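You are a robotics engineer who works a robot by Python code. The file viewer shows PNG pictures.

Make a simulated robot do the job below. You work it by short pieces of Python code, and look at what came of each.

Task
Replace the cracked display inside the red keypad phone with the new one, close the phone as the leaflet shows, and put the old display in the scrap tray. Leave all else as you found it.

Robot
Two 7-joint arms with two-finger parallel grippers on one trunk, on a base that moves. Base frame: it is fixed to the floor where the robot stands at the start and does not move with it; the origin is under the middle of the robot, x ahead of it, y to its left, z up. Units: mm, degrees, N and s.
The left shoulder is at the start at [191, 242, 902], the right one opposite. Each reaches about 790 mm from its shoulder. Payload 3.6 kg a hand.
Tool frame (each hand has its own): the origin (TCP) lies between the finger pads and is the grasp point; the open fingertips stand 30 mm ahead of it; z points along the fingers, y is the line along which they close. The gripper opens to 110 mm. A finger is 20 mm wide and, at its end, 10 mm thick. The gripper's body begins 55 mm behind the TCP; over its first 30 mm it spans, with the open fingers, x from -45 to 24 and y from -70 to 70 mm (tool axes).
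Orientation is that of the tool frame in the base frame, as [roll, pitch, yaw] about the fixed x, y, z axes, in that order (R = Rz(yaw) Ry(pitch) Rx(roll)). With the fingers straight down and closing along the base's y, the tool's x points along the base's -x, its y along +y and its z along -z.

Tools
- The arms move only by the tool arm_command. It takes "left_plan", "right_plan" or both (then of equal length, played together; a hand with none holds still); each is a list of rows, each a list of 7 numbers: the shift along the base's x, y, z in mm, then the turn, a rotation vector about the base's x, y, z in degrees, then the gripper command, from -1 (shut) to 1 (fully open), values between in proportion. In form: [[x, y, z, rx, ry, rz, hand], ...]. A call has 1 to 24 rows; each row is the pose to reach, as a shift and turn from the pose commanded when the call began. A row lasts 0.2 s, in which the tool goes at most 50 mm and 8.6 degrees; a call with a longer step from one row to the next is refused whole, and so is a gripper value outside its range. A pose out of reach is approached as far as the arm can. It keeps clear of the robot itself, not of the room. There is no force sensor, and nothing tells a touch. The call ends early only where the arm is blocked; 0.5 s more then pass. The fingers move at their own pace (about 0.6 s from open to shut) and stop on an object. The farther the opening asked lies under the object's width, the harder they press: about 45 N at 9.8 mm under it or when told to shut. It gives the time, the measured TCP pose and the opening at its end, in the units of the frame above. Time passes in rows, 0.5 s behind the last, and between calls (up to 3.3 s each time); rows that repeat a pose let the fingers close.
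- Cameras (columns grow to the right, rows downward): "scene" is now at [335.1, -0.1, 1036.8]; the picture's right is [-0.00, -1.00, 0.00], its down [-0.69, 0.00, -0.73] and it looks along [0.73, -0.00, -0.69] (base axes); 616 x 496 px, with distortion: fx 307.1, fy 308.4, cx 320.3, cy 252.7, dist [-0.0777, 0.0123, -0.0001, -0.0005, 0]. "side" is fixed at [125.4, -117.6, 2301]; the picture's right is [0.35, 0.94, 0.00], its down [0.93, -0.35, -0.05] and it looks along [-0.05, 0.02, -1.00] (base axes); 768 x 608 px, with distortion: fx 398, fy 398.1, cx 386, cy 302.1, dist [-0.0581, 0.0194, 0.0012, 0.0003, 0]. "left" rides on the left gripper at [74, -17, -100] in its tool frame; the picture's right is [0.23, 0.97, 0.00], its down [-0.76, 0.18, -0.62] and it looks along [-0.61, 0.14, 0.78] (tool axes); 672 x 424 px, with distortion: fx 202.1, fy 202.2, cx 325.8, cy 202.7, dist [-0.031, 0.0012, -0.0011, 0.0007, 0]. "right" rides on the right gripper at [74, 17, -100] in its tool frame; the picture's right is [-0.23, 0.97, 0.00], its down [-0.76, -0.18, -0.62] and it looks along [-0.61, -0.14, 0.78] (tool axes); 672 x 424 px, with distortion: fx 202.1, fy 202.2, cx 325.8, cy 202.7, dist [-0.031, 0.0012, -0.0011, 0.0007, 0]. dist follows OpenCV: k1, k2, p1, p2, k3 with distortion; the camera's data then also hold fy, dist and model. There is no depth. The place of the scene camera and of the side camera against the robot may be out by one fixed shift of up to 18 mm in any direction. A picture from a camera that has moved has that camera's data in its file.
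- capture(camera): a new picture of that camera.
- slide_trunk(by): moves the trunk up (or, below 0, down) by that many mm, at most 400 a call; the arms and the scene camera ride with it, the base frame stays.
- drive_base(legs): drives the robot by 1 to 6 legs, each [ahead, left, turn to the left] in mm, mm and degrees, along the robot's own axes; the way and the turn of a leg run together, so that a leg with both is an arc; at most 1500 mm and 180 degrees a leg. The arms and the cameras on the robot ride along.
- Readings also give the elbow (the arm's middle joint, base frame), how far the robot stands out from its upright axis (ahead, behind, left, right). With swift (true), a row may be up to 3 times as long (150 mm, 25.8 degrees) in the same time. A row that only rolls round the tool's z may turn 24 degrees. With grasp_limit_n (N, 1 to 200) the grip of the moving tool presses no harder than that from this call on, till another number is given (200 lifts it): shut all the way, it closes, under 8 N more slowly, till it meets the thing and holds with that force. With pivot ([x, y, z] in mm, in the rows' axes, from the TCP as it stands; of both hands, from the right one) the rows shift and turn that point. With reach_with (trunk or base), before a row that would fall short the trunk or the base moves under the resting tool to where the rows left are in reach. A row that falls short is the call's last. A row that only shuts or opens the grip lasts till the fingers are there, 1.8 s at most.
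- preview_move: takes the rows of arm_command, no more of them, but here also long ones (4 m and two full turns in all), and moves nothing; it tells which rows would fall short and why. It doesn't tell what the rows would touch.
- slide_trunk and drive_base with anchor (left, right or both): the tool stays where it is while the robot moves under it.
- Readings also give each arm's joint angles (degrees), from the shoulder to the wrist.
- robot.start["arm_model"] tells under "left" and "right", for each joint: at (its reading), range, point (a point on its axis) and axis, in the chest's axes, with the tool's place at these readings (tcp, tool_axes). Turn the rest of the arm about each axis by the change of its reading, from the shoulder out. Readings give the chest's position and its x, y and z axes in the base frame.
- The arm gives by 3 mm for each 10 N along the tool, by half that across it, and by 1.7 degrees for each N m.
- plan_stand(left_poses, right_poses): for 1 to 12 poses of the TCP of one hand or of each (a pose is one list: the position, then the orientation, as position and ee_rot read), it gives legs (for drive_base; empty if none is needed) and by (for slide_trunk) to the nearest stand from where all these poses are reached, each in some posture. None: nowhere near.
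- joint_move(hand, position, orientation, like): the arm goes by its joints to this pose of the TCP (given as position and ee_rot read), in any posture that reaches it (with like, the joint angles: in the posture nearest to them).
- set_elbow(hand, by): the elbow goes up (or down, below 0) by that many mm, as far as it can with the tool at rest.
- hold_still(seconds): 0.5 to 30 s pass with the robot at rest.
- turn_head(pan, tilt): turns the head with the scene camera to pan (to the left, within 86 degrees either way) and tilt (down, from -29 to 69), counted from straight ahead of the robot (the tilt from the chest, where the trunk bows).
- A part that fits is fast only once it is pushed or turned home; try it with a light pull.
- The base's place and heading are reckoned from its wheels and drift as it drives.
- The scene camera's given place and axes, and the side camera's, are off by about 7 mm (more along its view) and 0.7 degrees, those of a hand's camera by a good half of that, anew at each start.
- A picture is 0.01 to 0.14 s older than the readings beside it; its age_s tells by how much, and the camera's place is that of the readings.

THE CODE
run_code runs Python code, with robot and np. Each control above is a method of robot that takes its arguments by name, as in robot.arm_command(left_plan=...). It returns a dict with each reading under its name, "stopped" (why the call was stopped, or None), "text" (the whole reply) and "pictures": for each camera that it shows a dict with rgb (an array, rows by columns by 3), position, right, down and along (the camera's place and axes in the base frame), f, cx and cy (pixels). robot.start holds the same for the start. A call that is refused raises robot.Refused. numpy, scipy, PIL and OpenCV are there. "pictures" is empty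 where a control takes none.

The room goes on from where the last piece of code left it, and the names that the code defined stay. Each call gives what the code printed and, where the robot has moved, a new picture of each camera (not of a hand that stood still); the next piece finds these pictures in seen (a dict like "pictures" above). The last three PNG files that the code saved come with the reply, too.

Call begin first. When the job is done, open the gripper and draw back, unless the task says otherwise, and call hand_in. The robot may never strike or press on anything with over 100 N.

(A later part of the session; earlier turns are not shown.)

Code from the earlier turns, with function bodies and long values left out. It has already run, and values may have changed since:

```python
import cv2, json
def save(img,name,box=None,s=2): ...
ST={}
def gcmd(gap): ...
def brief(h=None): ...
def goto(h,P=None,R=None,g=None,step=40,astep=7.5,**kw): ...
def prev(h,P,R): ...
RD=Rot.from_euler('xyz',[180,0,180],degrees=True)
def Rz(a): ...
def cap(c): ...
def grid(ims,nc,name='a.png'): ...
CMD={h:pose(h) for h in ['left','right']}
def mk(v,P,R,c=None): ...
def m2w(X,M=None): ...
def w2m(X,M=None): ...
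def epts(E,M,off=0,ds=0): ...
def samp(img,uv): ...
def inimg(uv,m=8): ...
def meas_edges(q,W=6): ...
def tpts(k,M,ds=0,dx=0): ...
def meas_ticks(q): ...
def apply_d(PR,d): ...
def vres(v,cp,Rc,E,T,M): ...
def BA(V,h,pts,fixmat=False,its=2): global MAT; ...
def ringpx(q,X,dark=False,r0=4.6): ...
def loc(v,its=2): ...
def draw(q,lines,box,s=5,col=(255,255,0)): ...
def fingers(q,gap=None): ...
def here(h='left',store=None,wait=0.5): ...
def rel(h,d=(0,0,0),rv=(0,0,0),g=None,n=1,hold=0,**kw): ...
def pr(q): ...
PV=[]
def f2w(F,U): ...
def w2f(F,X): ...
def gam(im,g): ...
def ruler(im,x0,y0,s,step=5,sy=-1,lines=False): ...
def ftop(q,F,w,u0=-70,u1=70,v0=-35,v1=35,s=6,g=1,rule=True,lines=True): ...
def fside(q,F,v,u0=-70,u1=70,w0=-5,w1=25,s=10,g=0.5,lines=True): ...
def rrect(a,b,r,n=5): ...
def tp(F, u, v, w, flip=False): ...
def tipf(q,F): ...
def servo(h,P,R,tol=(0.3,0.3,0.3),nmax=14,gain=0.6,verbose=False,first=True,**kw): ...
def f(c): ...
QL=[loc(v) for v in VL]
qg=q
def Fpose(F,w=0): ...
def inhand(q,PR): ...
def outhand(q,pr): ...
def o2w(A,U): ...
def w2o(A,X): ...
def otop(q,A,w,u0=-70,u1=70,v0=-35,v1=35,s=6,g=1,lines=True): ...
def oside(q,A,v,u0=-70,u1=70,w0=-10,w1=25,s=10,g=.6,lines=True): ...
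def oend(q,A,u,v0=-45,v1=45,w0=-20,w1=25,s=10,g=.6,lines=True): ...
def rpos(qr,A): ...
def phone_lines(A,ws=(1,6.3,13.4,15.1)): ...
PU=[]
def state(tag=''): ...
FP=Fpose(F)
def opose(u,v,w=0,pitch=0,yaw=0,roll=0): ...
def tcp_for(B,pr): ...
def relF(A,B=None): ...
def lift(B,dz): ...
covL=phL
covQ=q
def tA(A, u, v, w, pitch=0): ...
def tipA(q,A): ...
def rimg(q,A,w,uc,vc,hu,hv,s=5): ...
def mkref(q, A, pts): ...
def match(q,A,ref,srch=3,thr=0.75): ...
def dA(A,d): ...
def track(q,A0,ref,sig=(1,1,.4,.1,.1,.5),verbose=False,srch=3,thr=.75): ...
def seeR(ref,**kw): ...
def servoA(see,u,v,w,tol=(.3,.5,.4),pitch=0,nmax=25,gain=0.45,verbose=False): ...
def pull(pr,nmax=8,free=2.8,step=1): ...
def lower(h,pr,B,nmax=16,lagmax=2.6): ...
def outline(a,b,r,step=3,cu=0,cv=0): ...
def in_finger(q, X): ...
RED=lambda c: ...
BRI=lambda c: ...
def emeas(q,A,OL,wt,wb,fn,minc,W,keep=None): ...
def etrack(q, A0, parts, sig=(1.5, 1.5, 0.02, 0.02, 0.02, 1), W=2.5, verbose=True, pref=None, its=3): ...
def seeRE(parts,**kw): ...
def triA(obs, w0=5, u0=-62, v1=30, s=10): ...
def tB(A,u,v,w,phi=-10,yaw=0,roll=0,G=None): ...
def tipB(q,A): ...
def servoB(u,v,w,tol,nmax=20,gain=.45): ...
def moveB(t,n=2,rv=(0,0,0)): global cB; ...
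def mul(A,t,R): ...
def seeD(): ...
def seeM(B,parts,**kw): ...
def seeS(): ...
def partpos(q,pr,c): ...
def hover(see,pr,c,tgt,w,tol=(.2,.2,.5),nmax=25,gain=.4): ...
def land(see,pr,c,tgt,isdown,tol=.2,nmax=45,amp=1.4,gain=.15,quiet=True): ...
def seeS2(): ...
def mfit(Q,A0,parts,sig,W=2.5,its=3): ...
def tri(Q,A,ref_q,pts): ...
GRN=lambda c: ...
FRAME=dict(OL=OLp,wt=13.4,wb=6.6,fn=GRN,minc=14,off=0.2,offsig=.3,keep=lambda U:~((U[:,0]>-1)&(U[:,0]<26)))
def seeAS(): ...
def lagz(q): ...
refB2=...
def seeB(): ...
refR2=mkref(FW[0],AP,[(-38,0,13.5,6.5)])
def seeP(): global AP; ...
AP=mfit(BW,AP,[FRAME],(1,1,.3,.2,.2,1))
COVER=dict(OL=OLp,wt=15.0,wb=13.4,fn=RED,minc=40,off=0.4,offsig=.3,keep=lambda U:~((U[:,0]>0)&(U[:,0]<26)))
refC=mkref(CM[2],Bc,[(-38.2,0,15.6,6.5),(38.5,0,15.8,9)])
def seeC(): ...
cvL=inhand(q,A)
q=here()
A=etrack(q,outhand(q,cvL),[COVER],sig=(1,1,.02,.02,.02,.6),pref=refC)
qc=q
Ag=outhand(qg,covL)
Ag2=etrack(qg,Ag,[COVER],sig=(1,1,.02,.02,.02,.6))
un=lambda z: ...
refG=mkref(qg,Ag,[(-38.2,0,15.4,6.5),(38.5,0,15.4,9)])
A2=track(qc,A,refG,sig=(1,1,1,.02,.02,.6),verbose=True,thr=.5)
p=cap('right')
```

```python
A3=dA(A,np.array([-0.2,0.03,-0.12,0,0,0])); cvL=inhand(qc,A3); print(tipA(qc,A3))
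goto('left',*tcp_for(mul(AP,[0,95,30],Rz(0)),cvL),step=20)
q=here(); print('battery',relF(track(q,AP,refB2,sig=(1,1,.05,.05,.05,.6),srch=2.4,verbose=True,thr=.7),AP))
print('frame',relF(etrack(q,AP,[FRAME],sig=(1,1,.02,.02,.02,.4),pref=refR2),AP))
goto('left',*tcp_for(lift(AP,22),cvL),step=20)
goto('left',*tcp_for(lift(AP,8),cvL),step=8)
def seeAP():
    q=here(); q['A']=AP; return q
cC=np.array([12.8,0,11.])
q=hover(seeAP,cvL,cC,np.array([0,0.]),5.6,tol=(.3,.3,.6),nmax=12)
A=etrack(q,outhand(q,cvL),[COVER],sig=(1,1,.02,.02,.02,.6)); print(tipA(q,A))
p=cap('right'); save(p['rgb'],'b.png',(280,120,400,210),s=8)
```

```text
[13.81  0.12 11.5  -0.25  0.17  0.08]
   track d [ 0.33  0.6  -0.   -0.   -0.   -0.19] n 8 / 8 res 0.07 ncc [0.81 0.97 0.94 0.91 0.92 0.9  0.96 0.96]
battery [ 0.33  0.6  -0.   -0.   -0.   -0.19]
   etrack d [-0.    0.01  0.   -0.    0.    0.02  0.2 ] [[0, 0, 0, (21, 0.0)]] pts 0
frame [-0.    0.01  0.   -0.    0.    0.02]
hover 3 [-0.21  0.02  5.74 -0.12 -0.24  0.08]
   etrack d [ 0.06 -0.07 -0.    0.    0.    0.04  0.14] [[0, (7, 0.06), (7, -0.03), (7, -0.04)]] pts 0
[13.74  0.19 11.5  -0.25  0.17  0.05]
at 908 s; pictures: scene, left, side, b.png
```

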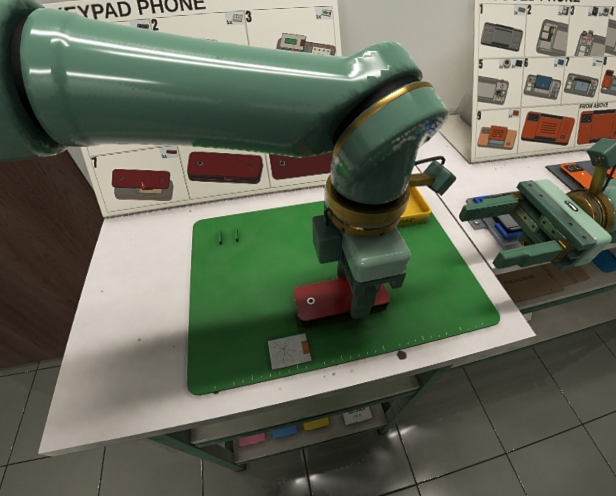

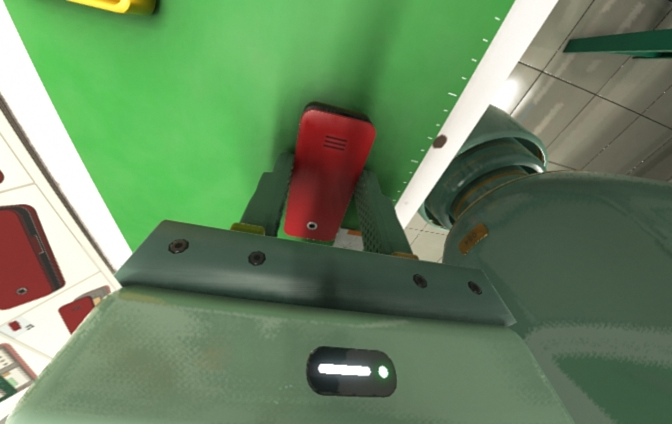

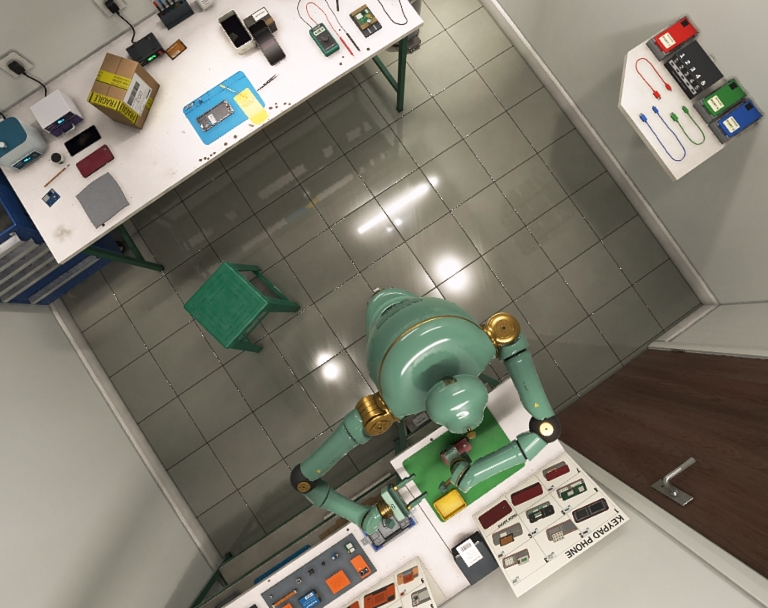

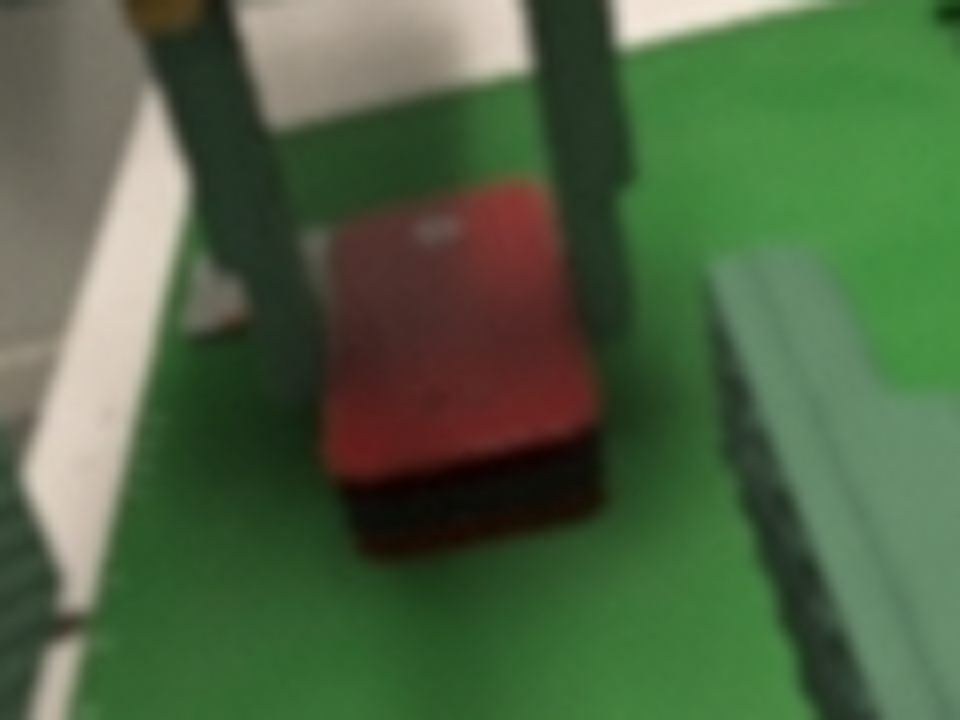

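```python
print(lagz(q))
for k in range(9):
    x=partpos(q,cvL,cC); e=-x[:2]
    rel('left',AP[1].apply([*(e*.25),-1.1])); q=seeAP(); x=partpos(q,cvL,cC)
    A=etrack(q,outhand(q,cvL),[COVER],sig=(1,1,.02,.02,.02,.6),verbose=False)
    print('down',x,lagz(q),'inhand',tipA(q,A)[:2])
    if lagz(q)>2.2 or x[2]<0.3: break
grid([otop(q,AP,15.2,-62,62,-30,30,s=8,g=.6,lines=False),otop(qg,lift(Ag,-.5),15.2,-62,62,-30,30,s=8,g=.6,lines=False)],1,'a.png')
p=cap('right'); save(p['rgb'],'b.png',(280,120,400,210),s=8)
```

```text
0.88
down [-0.23 -0.46  4.12 -0.11 -0.23  0.1 ] 0.36 inhand [13.75  0.19]
down [ 0.02  0.07  3.52 -0.12 -0.23  0.09] 0.86 inhand [13.85  0.17]
down [ 0.05 -0.35  2.92 -0.14 -0.24  0.08] 1.36 inhand [13.79  0.17]
down [ 0.33  0.2   2.26 -0.13 -0.25  0.06] 1.8 inhand [13.8   0.19]
down [-0.46  0.49  1.04 -0.07 -0.25  0.06] 1.68 inhand [13.84  0.18]
down [-0.21  0.1   0.54 -0.06 -0.18  0.08] 2.28 inhand [13.84  0.19]
at 914 s; pictures: scene, left, side, a.png, b.png
```

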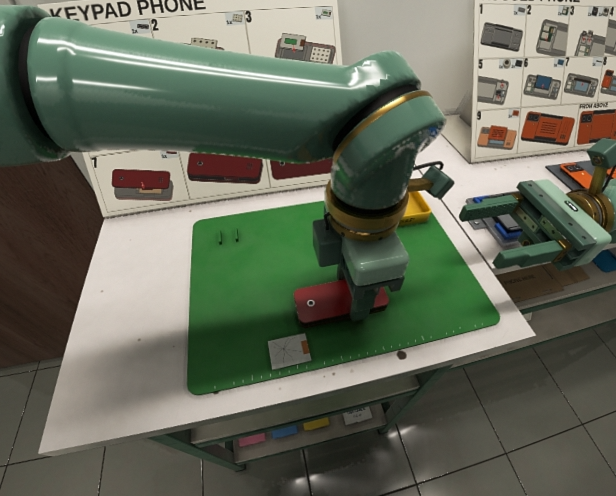

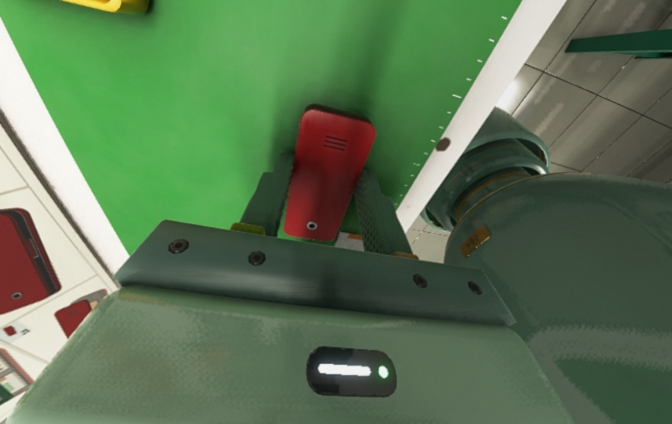

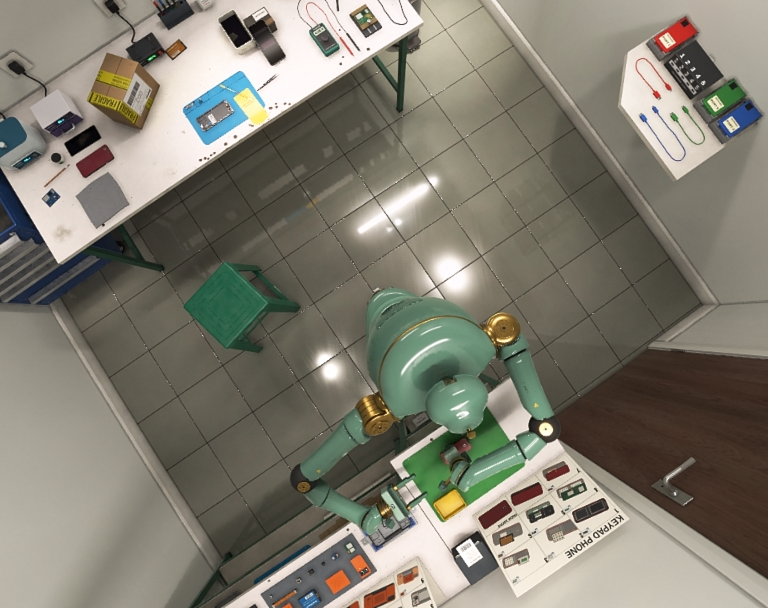

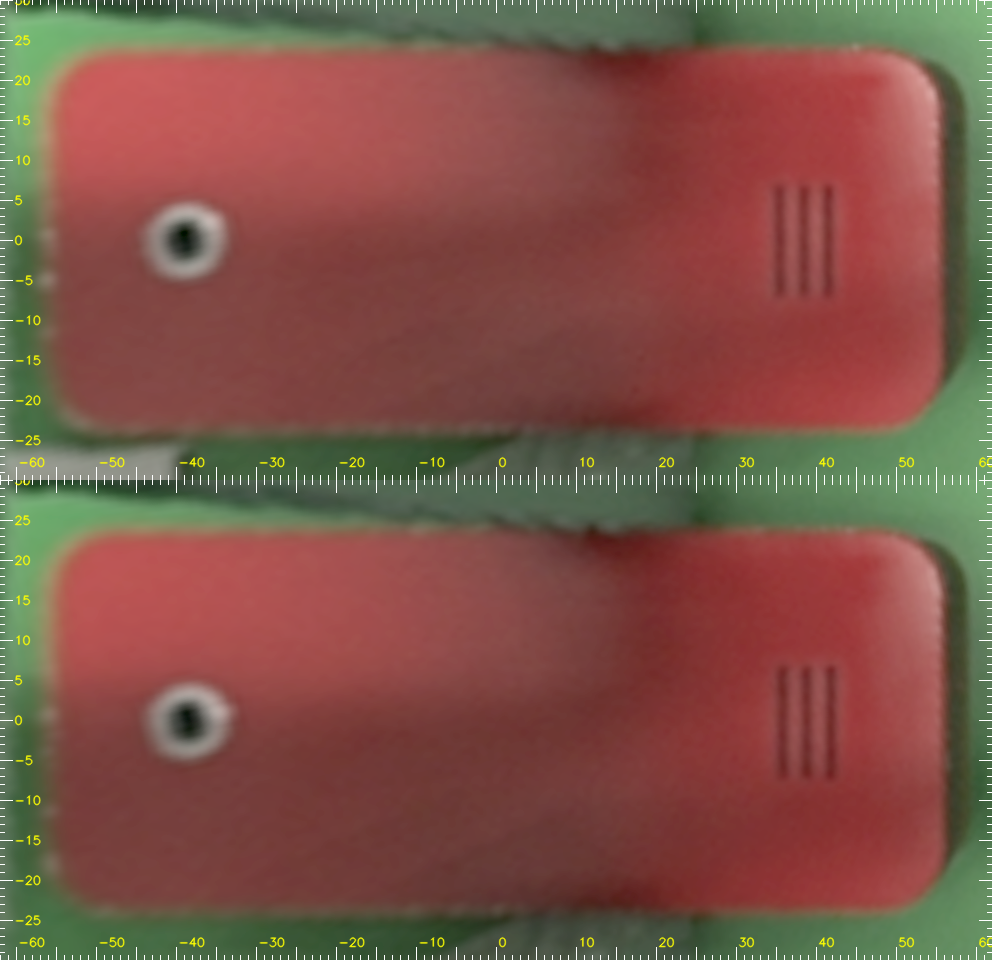

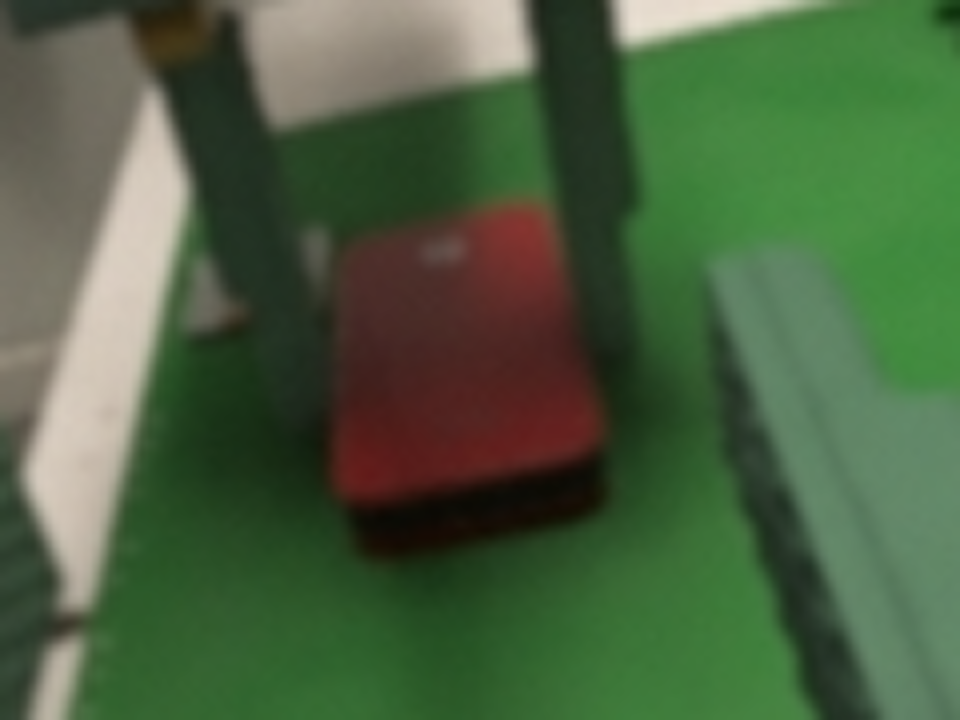

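```python
for k in range(4):
    rel('left',[0,0,-1.2]); q=seeAP(); x=partpos(q,cvL,cC)
    A=etrack(q,outhand(q,cvL),[COVER],sig=(1,1,.02,.02,.02,.6),verbose=False)
    print('down',x,lagz(q),'inhand',tipA(q,A)[:2],ST['left_finger_gap'])
grid([otop(q,AP,15.2,-62,62,-30,30,s=8,g=.6,lines=False),otop(qg,lift(Ag,-.5),15.2,-62,62,-30,30,s=8,g=.6,lines=False)],1,'a.png')
p0=cap('right'); save(p0['rgb'],'b.png',(280,120,400,210),s=8)
```

```text
down [-0.08  0.42  0.33 -0.11 -0.01  0.13] 3.27 inhand [13.86  0.21] 47.1
down [ 0.01  0.58  0.33 -0.1  -0.04  0.14] 4.47 inhand [13.78  0.19] 47.1
down [ 0.01  0.44  0.29  0.01 -0.    0.17] 5.63 inhand [13.79  0.19] 47.1
down [ 0.07  0.18  0.16  0.05 -0.01  0.19] 6.7 inhand [13.8   0.18] 47.1
at 917 s; pictures: scene, side, a.png, b.png
```

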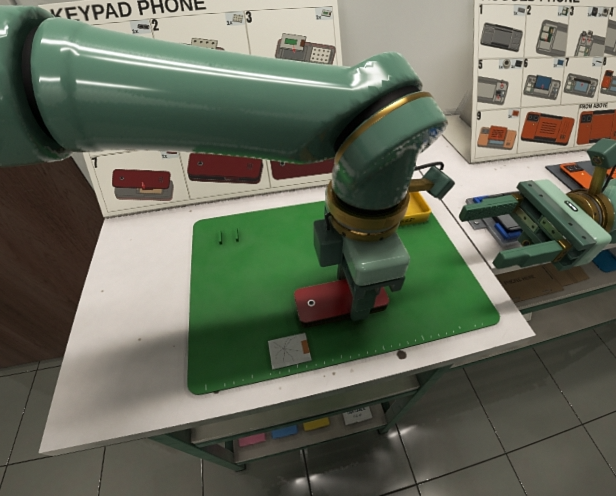

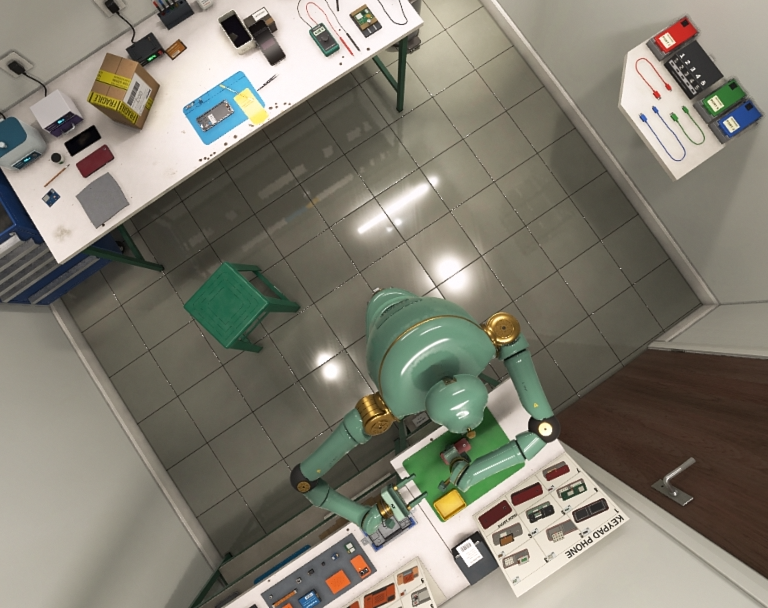

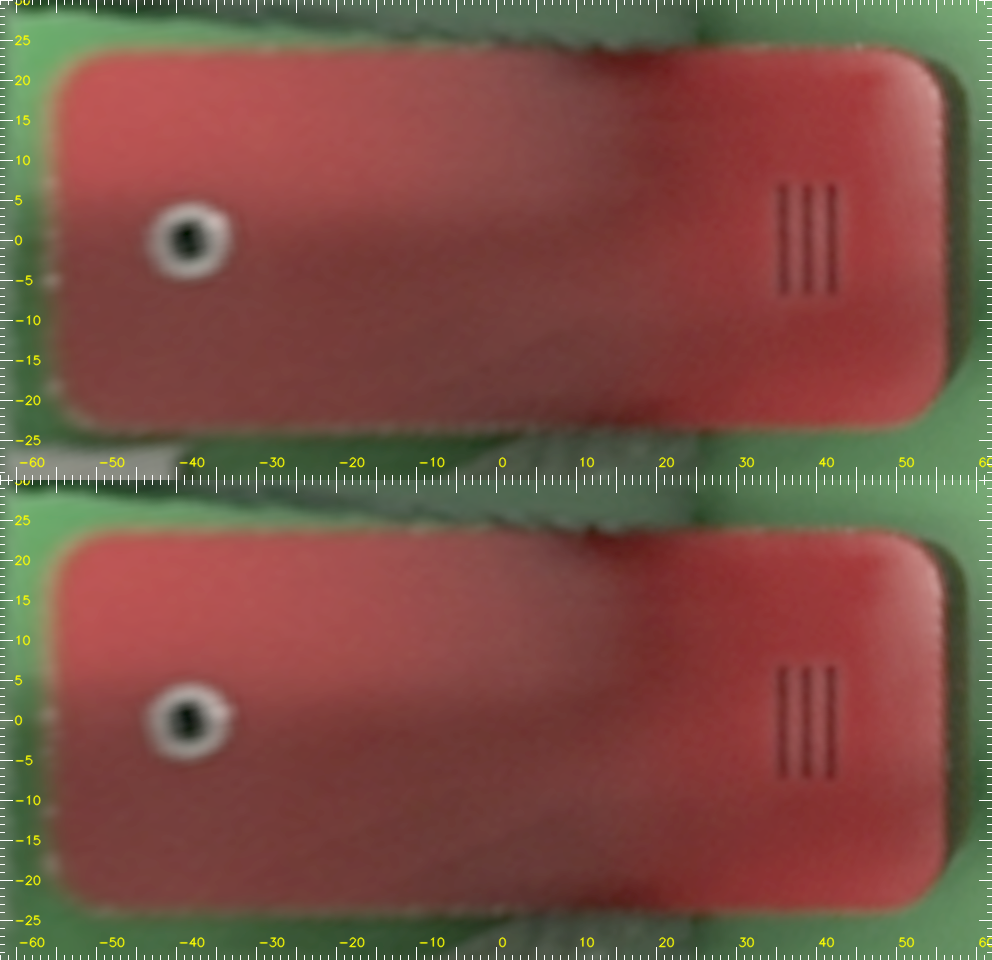

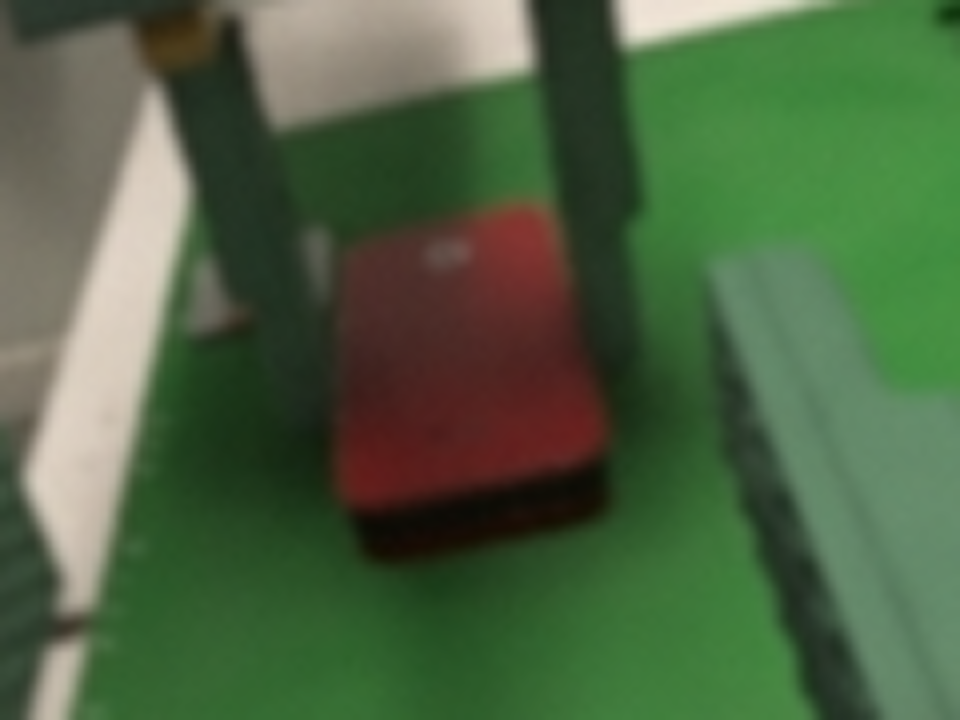

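```python
rel('left',[0,0,5.2],n=4); q=seeAP(); print(partpos(q,cvL,cC),lagz(q))
rel('left',[0,0,4.5],n=6); q=seeAP(); print(partpos(q,cvL,cC),lagz(q))
A=outhand(q,cvL)
grid([otop(q,A,15.2,20,70,-30,30,s=10,g=.6,lines=False),otop(qg,lift(Ag,-.5),15.2,20,70,-30,30,s=10,g=.6,lines=False)],2,'a.png')
p1=cap('right')
grid([cv2.resize(gam(p['rgb'],.6)[130:205,305:375],None,fx=9,fy=9,interpolation=cv2.INTER_CUBIC) for p in (p0,p1)],2,'b.png')
```

```text
[-0.66 -0.26  0.48 -0.03 -0.14  0.08] 1.81
[-0.48  0.35  3.84 -0.13 -0.11  0.12] 0.68
at 921 s; pictures: scene, left, side, a.png, b.png
```

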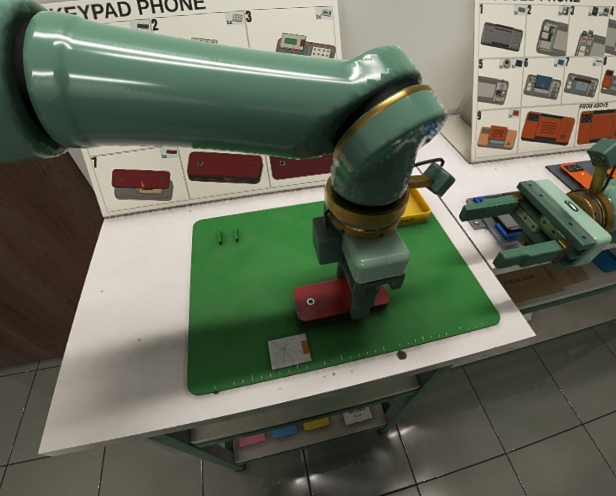

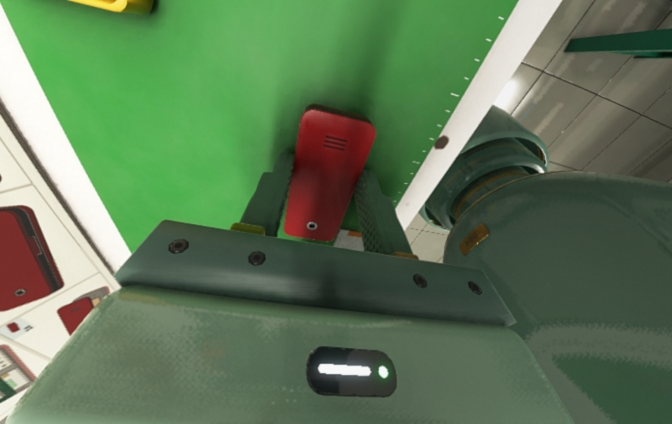

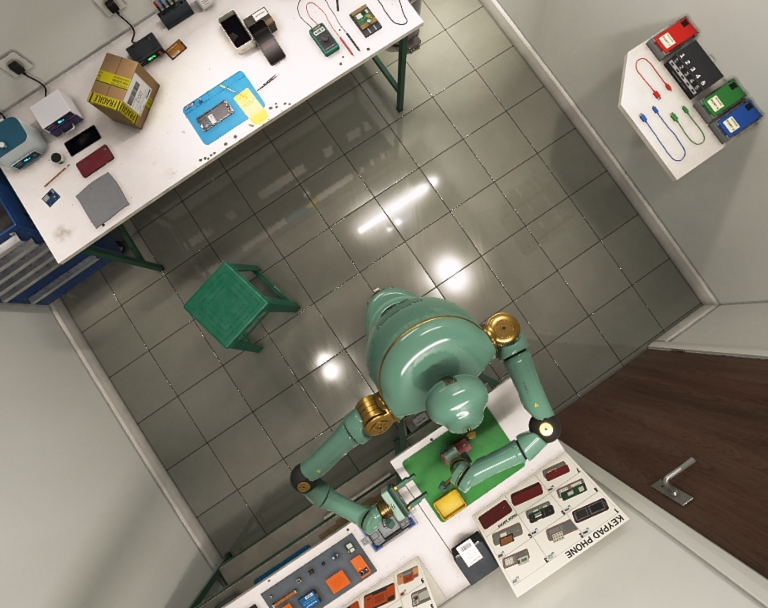

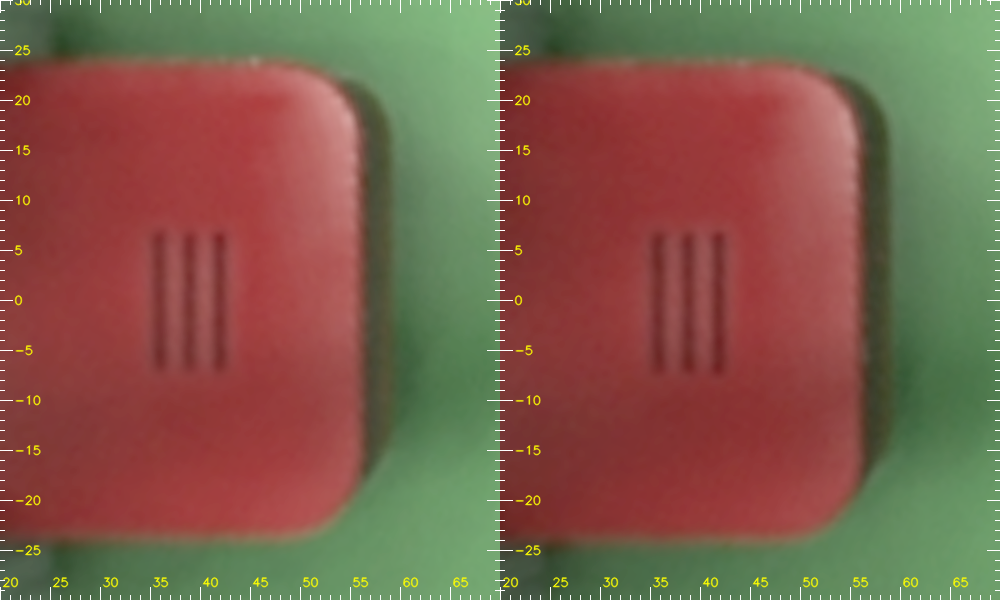

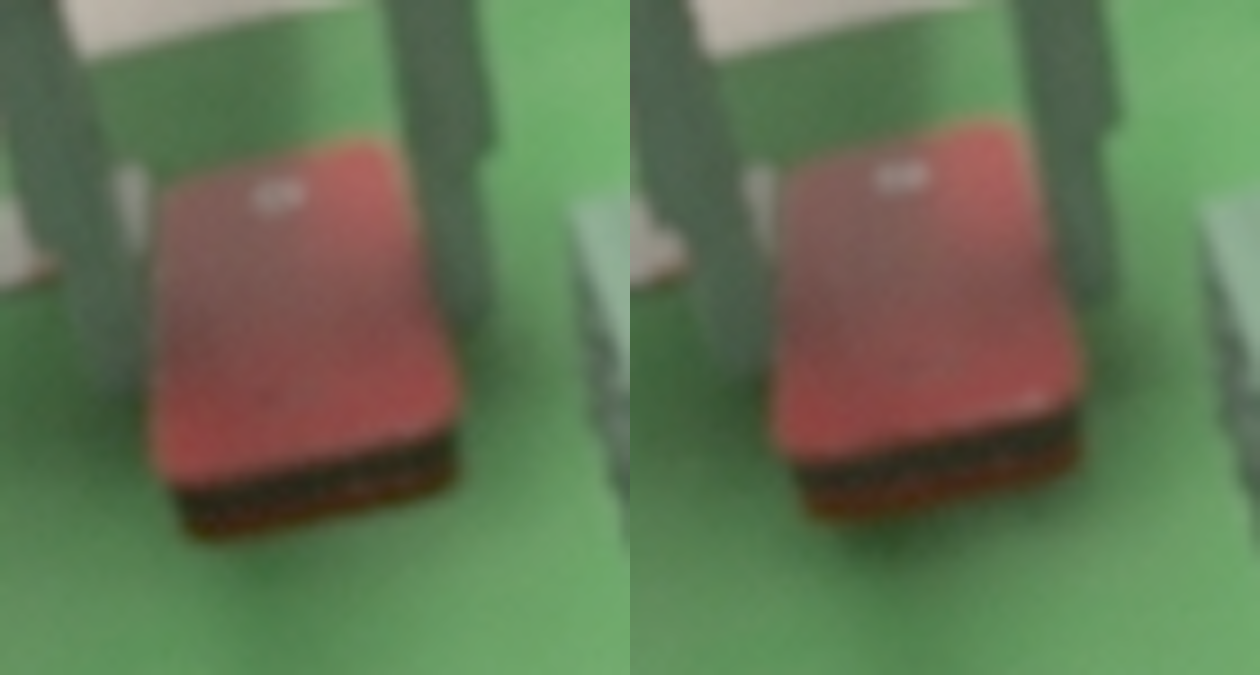

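```python
q=lower('left',cvL,lift(AP,0.3))
AP=outhand(q,cvL); AP=opose(*relF(AP)[:2],-0.5,yaw=relF(AP)[5]); print(relF(AP))
rel('left',g=gcmd(56),hold=3)
def seeC2():
    q=here(); q['A']=etrack(q,AP,[COVER],sig=(1,1,.02,.02,.02,.6),verbose=False); return q
q=servoA(seeC2,12.6,0,12.0,tol=(.3,.3,.4))
rel('left',g=gcmd(52),hold=1)
rel('left',g=-1,hold=6,grasp_limit_n=15)
q=seeC2(); print(tipA(q,q['A']),relF(q['A']),ST['left_finger_gap']); cv2L=inhand(q,q['A']); AP=q['A']
p0=cap('right')
rel('left',[0,0,4.5],n=6); q=seeAP(); print(partpos(q,cv2L,cC),lagz(q))
p1=cap('right')
grid([cv2.resize(gam(p['rgb'],.6)[130:205,305:375],None,fx=9,fy=9,interpolation=cv2.INTER_CUBIC) for p in (p0,p1)],2,'b.png')
```

```text
[-0.42 -0.21  2.52 -0.1  -0.12  0.11] lag 0.52
   [ 0.58 -0.78  0.79 -0.15 -0.11  0.1 ] lag -0.21
   [-0.1  -0.25  0.24 -0.07 -0.11  0.12] lag 0.24
   [ 0.04  0.15  0.18 -0.08 -0.06  0.14] lag 1.17
[-0.62 -0.17 -0.5   0.    0.    0.56]
servoA 2 [12.33 -0.04 11.75 -0.44  0.05  0.06]
[12.83  0.29 11.37 -0.54  0.1   0.06] [-0.96 -0.29 -0.5  -0.    0.    0.59] 47.4
[ 0.22 -0.73  5.14 -0.05  0.03  0.  ] 1.21
at 934 s; pictures: scene, side, b.png
```

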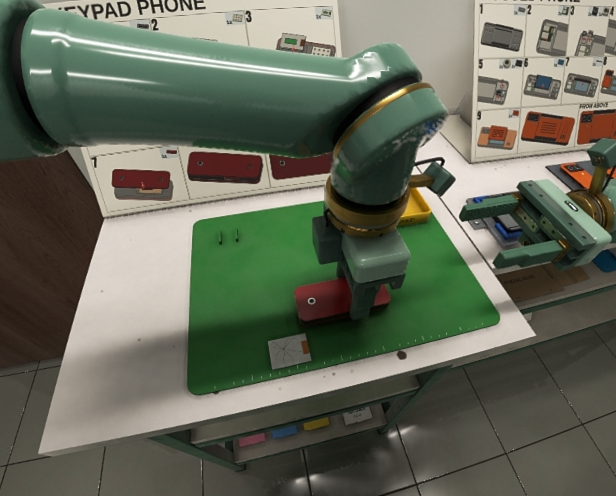

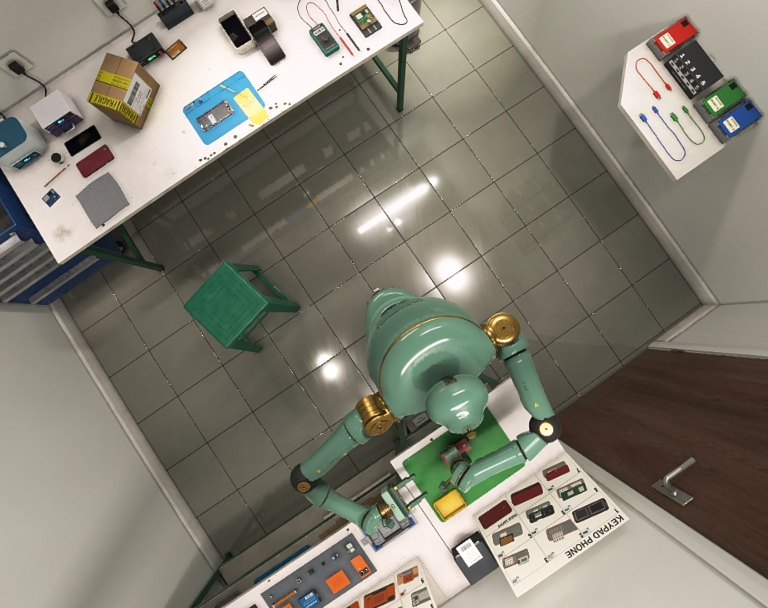

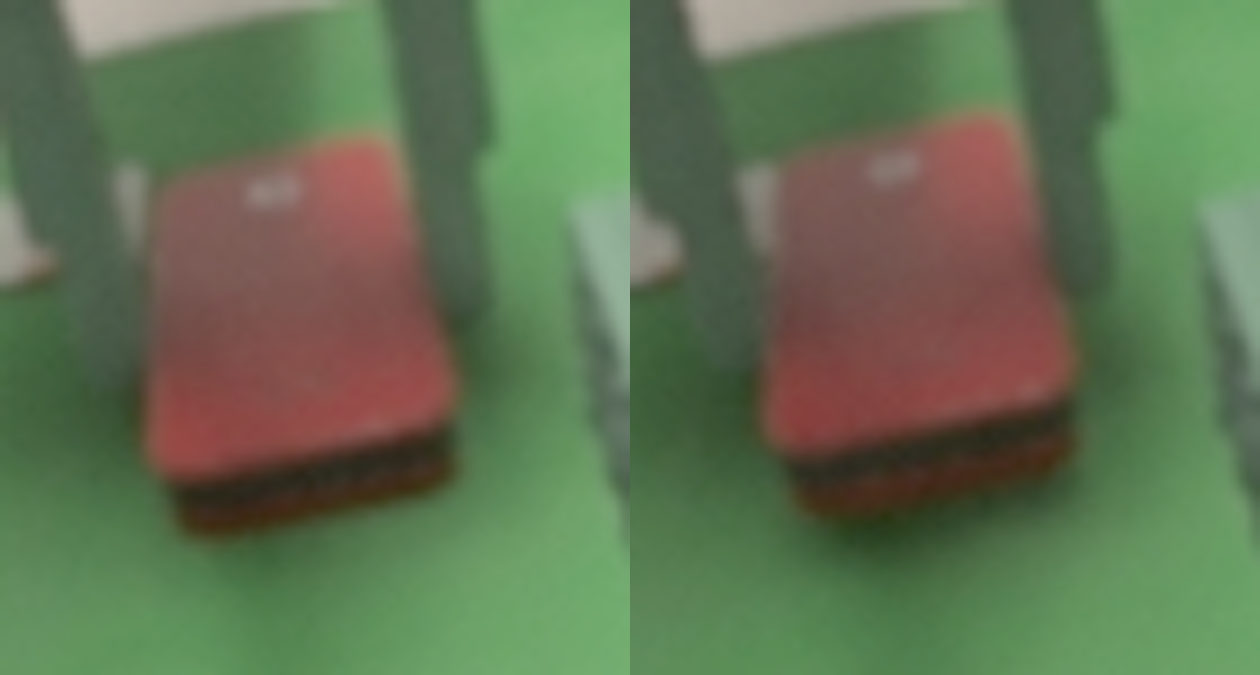

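```python
q=lower('left',cv2L,lift(AP,0.0))
rel('left',[0,0,-2.5],n=2); q=seeAP(); print(partpos(q,cv2L,cC),lagz(q))
rel('left',[0,0,2.8],n=2); q=seeAP(); print(partpos(q,cv2L,cC),lagz(q))
rel('left',g=gcmd(58),hold=3)
rel('left',[0,0,25],n=4)
CW=[]
for (u,v,w) in [(0,0,42),(-30,0,45),(-10,70,35),(-10,110,30)]:
    goto('left',*tA(AP,u,v,w),g=gcmd(100),step=25); q=here(store=CW)
AP=mfit(CW,AP,[COVER],(1,1,.5,.3,.3,1))
print([ (type(z),) for z in (PV[0],QL)])
ql=QL[0] if isinstance(QL,list) else QL
print(w2o(FP,ql['position']),w2o(AP,q['position']))
grid([oside(q,AP,23.7,-62,62,-4,22,s=9,lines=False),oside(CW[2],AP,23.7,-62,62,-4,22,s=9,lines=False),oside(ql,FP,-23.7,-62,62,-4,22,s=9,lines=False)],1,'a.png')
grid([otop(CW[1],AP,15.2,-62,62,-30,30,s=8,g=.8,lines=False)],1,'b.png')
```

```text
[-0.71 -0.91  1.26 -0.05  0.03 -0.02] lag -0.74
   [-1.5  -0.16  0.45 -0.04  0.03  0.01] lag -0.55
   [-1.3   0.01 -0.24  0.    0.02 -0.03] lag -0.24
   [-1.33 -0.1  -0.24 -0.02  0.02 -0.03] lag 0.76
   [-1.22 -0.02 -0.41 -0.05  0.07 -0.01] lag 1.58
[-1.05 -0.42 -0.81  0.19  0.02 -0.04] 4.9
[-0.94 -0.56 -0.5   0.08  0.03 -0.04] 2.4
   mfit [-1.32 -0.79 -0.23 -0.03  0.03  0.57] off [0.27] n 216 mad 0.06
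[(<class 'dict'>,), (<class 'list'>,)]
[ 32.89 -45.31 200.57] [ 65.53 128.52 158.68]
at 949 s; pictures: scene, left, side, a.png, b.png
```

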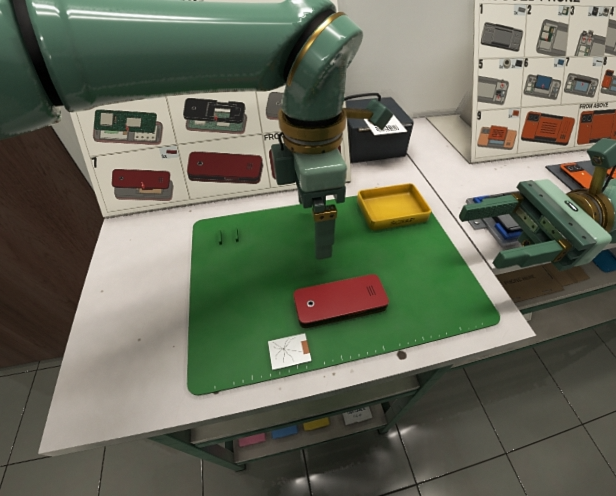

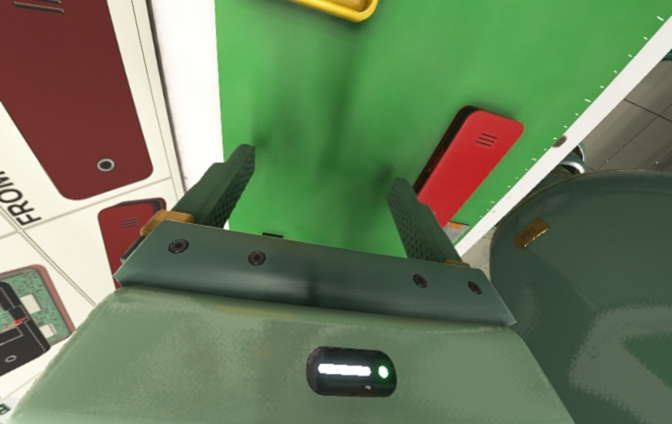

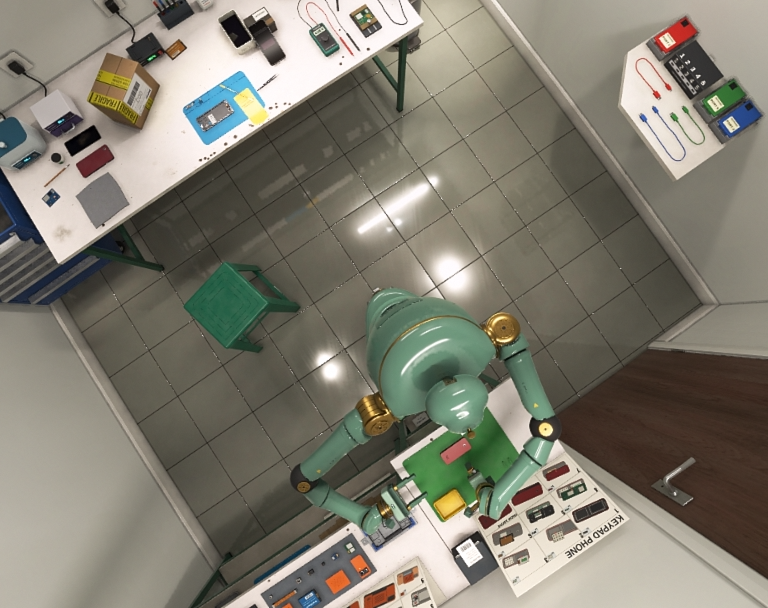

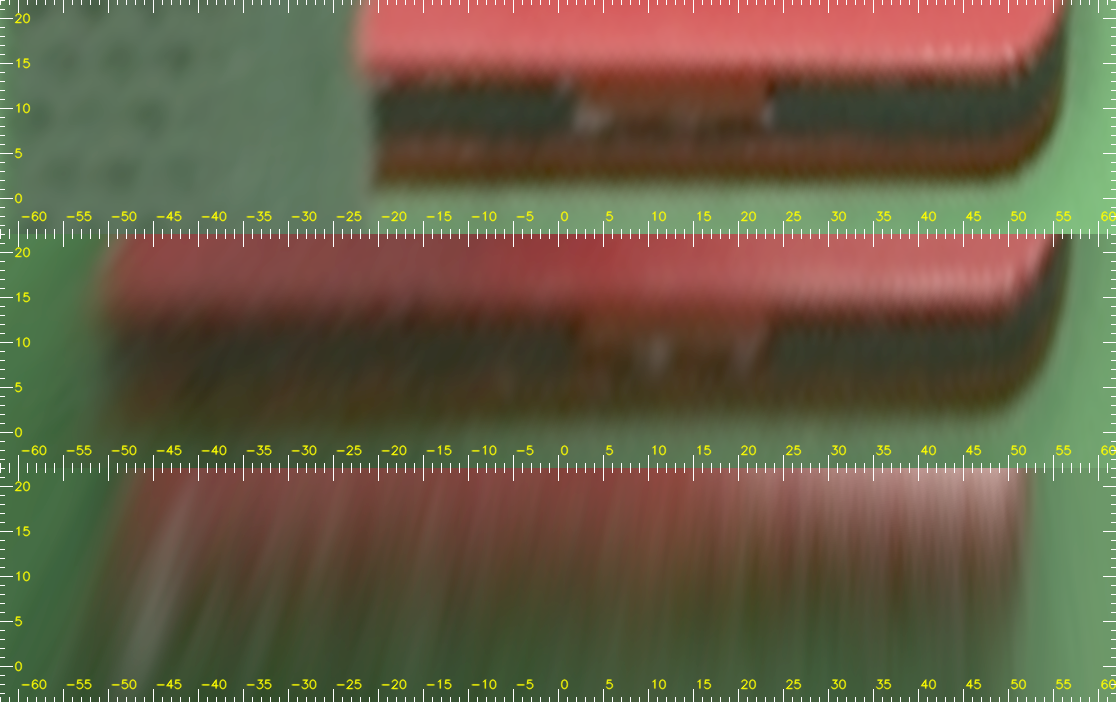

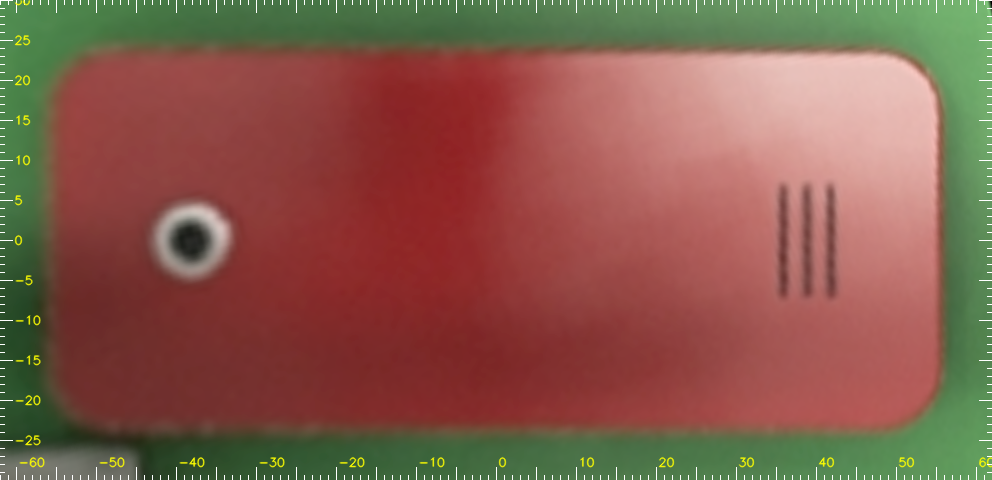

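```python
Q0=[z for z in (QL+PV) if isinstance(z,dict) and 'T' in z and z['h']=='left' and z['gap']>55]
print([w2o(FP,z['position']).round() for z in Q0])
try: mfit(Q0,FP,[COVER],(1,1,.5,.3,.3,1))
except Exception as e: print(e)
goto('left',*tA(FP,-20,80,110),step=30)
goto('left',*tA(FP,-270,20,150),step=40)
brief()
RV=FP[1]*RD; print(RV.as_euler('xyz',degrees=True),(Rz(-76.1)*RD).as_euler('xyz',degrees=True))
P0=CMD['right'][0]
print(relF((P0,FP[1]))[:3])
P1=o2w(FP,[150,0,150])
prev('right',P1,CMD['right'][1])
prev('right',o2w(FP,[110,0,130]),Rz(-76.1)*RD)
```

```text
Traceback (most recent call last):
  File "code119", line 1, in <module>
    Q0=[z for z in (QL+PV) if isinstance(z,dict) and 'T' in z and z['h']=='left' and z['gap']>55]
                                                                                     ~^^^^^^^
KeyError: 'gap'
at 949 s; pictures: none, as the robot has not moved
```

```python
Q0=[z for z in (QL+PV) if isinstance(z,dict) and 'T' in z and z.get('h')=='left' and z.get('gap',0)>55]
print([w2o(FP,z['position']).round() for z in Q0])
try: mfit(Q0,FP,[COVER],(1,1,.5,.3,.3,1))
except Exception as e: print(e)
goto('left',*tA(FP,-20,80,110),step=30)
goto('left',*tA(FP,-270,20,150),step=40)
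brief()
P0=CMD['right'][0]
print(relF((P0,FP[1]))[:3])
P1=o2w(FP,[150,0,150])
prev('right',P1,CMD['right'][1])
prev('right',o2w(FP,[110,0,130]),Rz(-76.1)*RD)
```

```text
[array([  37., -114.,   73.])]
   mfit [ 1.34  0.41 -1.    0.13 -0.06  0.03] off [0.03] n 55 mad 0.05
left [596.8, 212.4, 984.1] [179.8, -0.2, -76.0] gap 100.1 J [143.3, 43.8, -101.5, 116.5, -98.1, 110.5, -54.2] elb [421.5, 443.9, 1157.1] t 951.8
right [684.9, -237.1, 889.2] [-59.5, -89.6, -16.4] gap 64.5 J [62.5, 82.7, -64.3, 104.1, -27.9, 83.9, -133.4] elb [491.0, -548.3, 983.0] t 951.8
[189.35  -0.83  87.26]
every row is in reach
every row is in reach
at 952 s; pictures: scene, left, side
```

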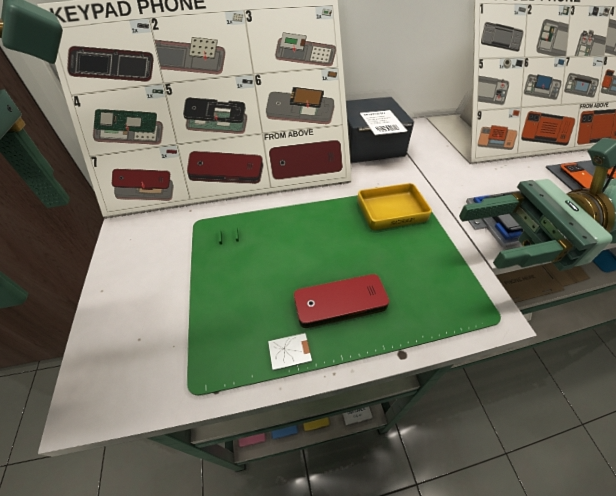

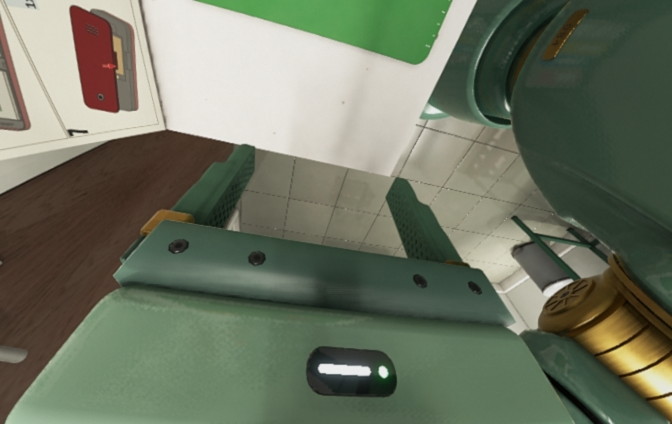

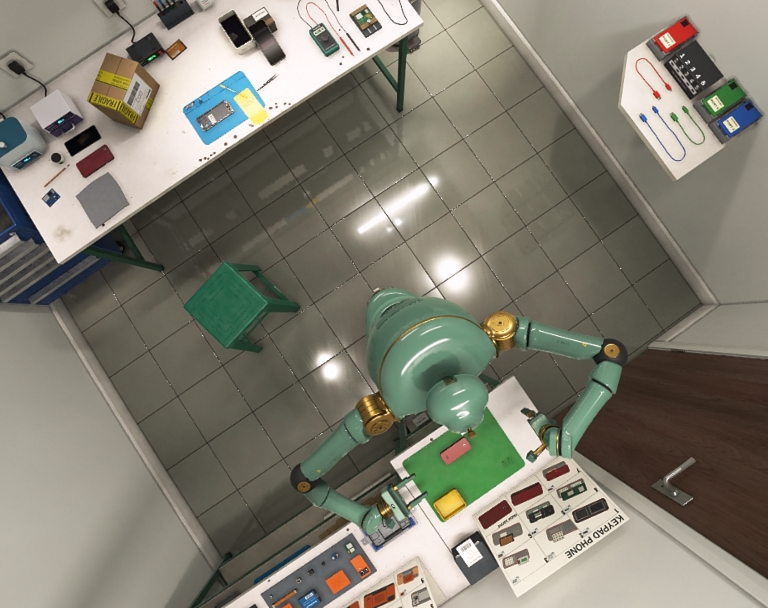

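```python
RV=Rz(-76.1)*RD
goto('right',P1,CMD['right'][1],step=25)
goto('right',o2w(FP,[110,0,130]),RV,step=25,astep=6)
brief()
prev('right',o2w(FP,[126,145,36]),RV)
TV=[]
for (u,v,w) in [(100,60,110),(115,130,105)]:
    goto('right',o2w(FP,[u,v,w]),RV,g=gcmd(90),step=30); q=here('right',store=TV); print(w2o(FP,q['T'][0]),q['n'])
brief()
grid([otop(TV[1],FP,22.5,65,190,100,195,s=6,g=.9,lines=False),otop(TV[1],FP,2,65,190,100,195,s=6,g=.9,lines=False)],2,'a.png')
```

```text
left [597.2, 212.3, 984.2] [179.9, 0.2, -76.0] gap 100.1 J [143.2, 43.6, -101.6, 116.4, -98.2, 110.6, -54.2] elb [419.0, 442.4, 1156.9] t 956.3
right [667.1, -158.5, 932.7] [179.9, 0.1, 103.5] gap 64.5 J [116.9, 51.4, -78.9, 124.8, -120.5, 126.6, -60.4] elb [623.3, -438.9, 1059.9] t 956.3
every row is in reach
[ 99.25  59.4  109.4 ] (68, 17)
[114.33 128.88 104.43] (71, 18)
left [597.2, 212.8, 984.3] [179.9, 0.1, -76.0] gap 100.1 J [143.3, 43.7, -101.7, 116.3, -98.2, 110.6, -54.3] elb [419.0, 442.4, 1156.9] t 959.4
right [792.1, -132.0, 907.2] [180.0, 0.1, 103.4] gap 90.4 J [116.3, 40.6, -87.2, 95.1, -124.6, 120.0, -76.7] elb [657.5, -385.3, 1059.8] t 959.4
at 959 s; pictures: scene, right, side, a.png
```

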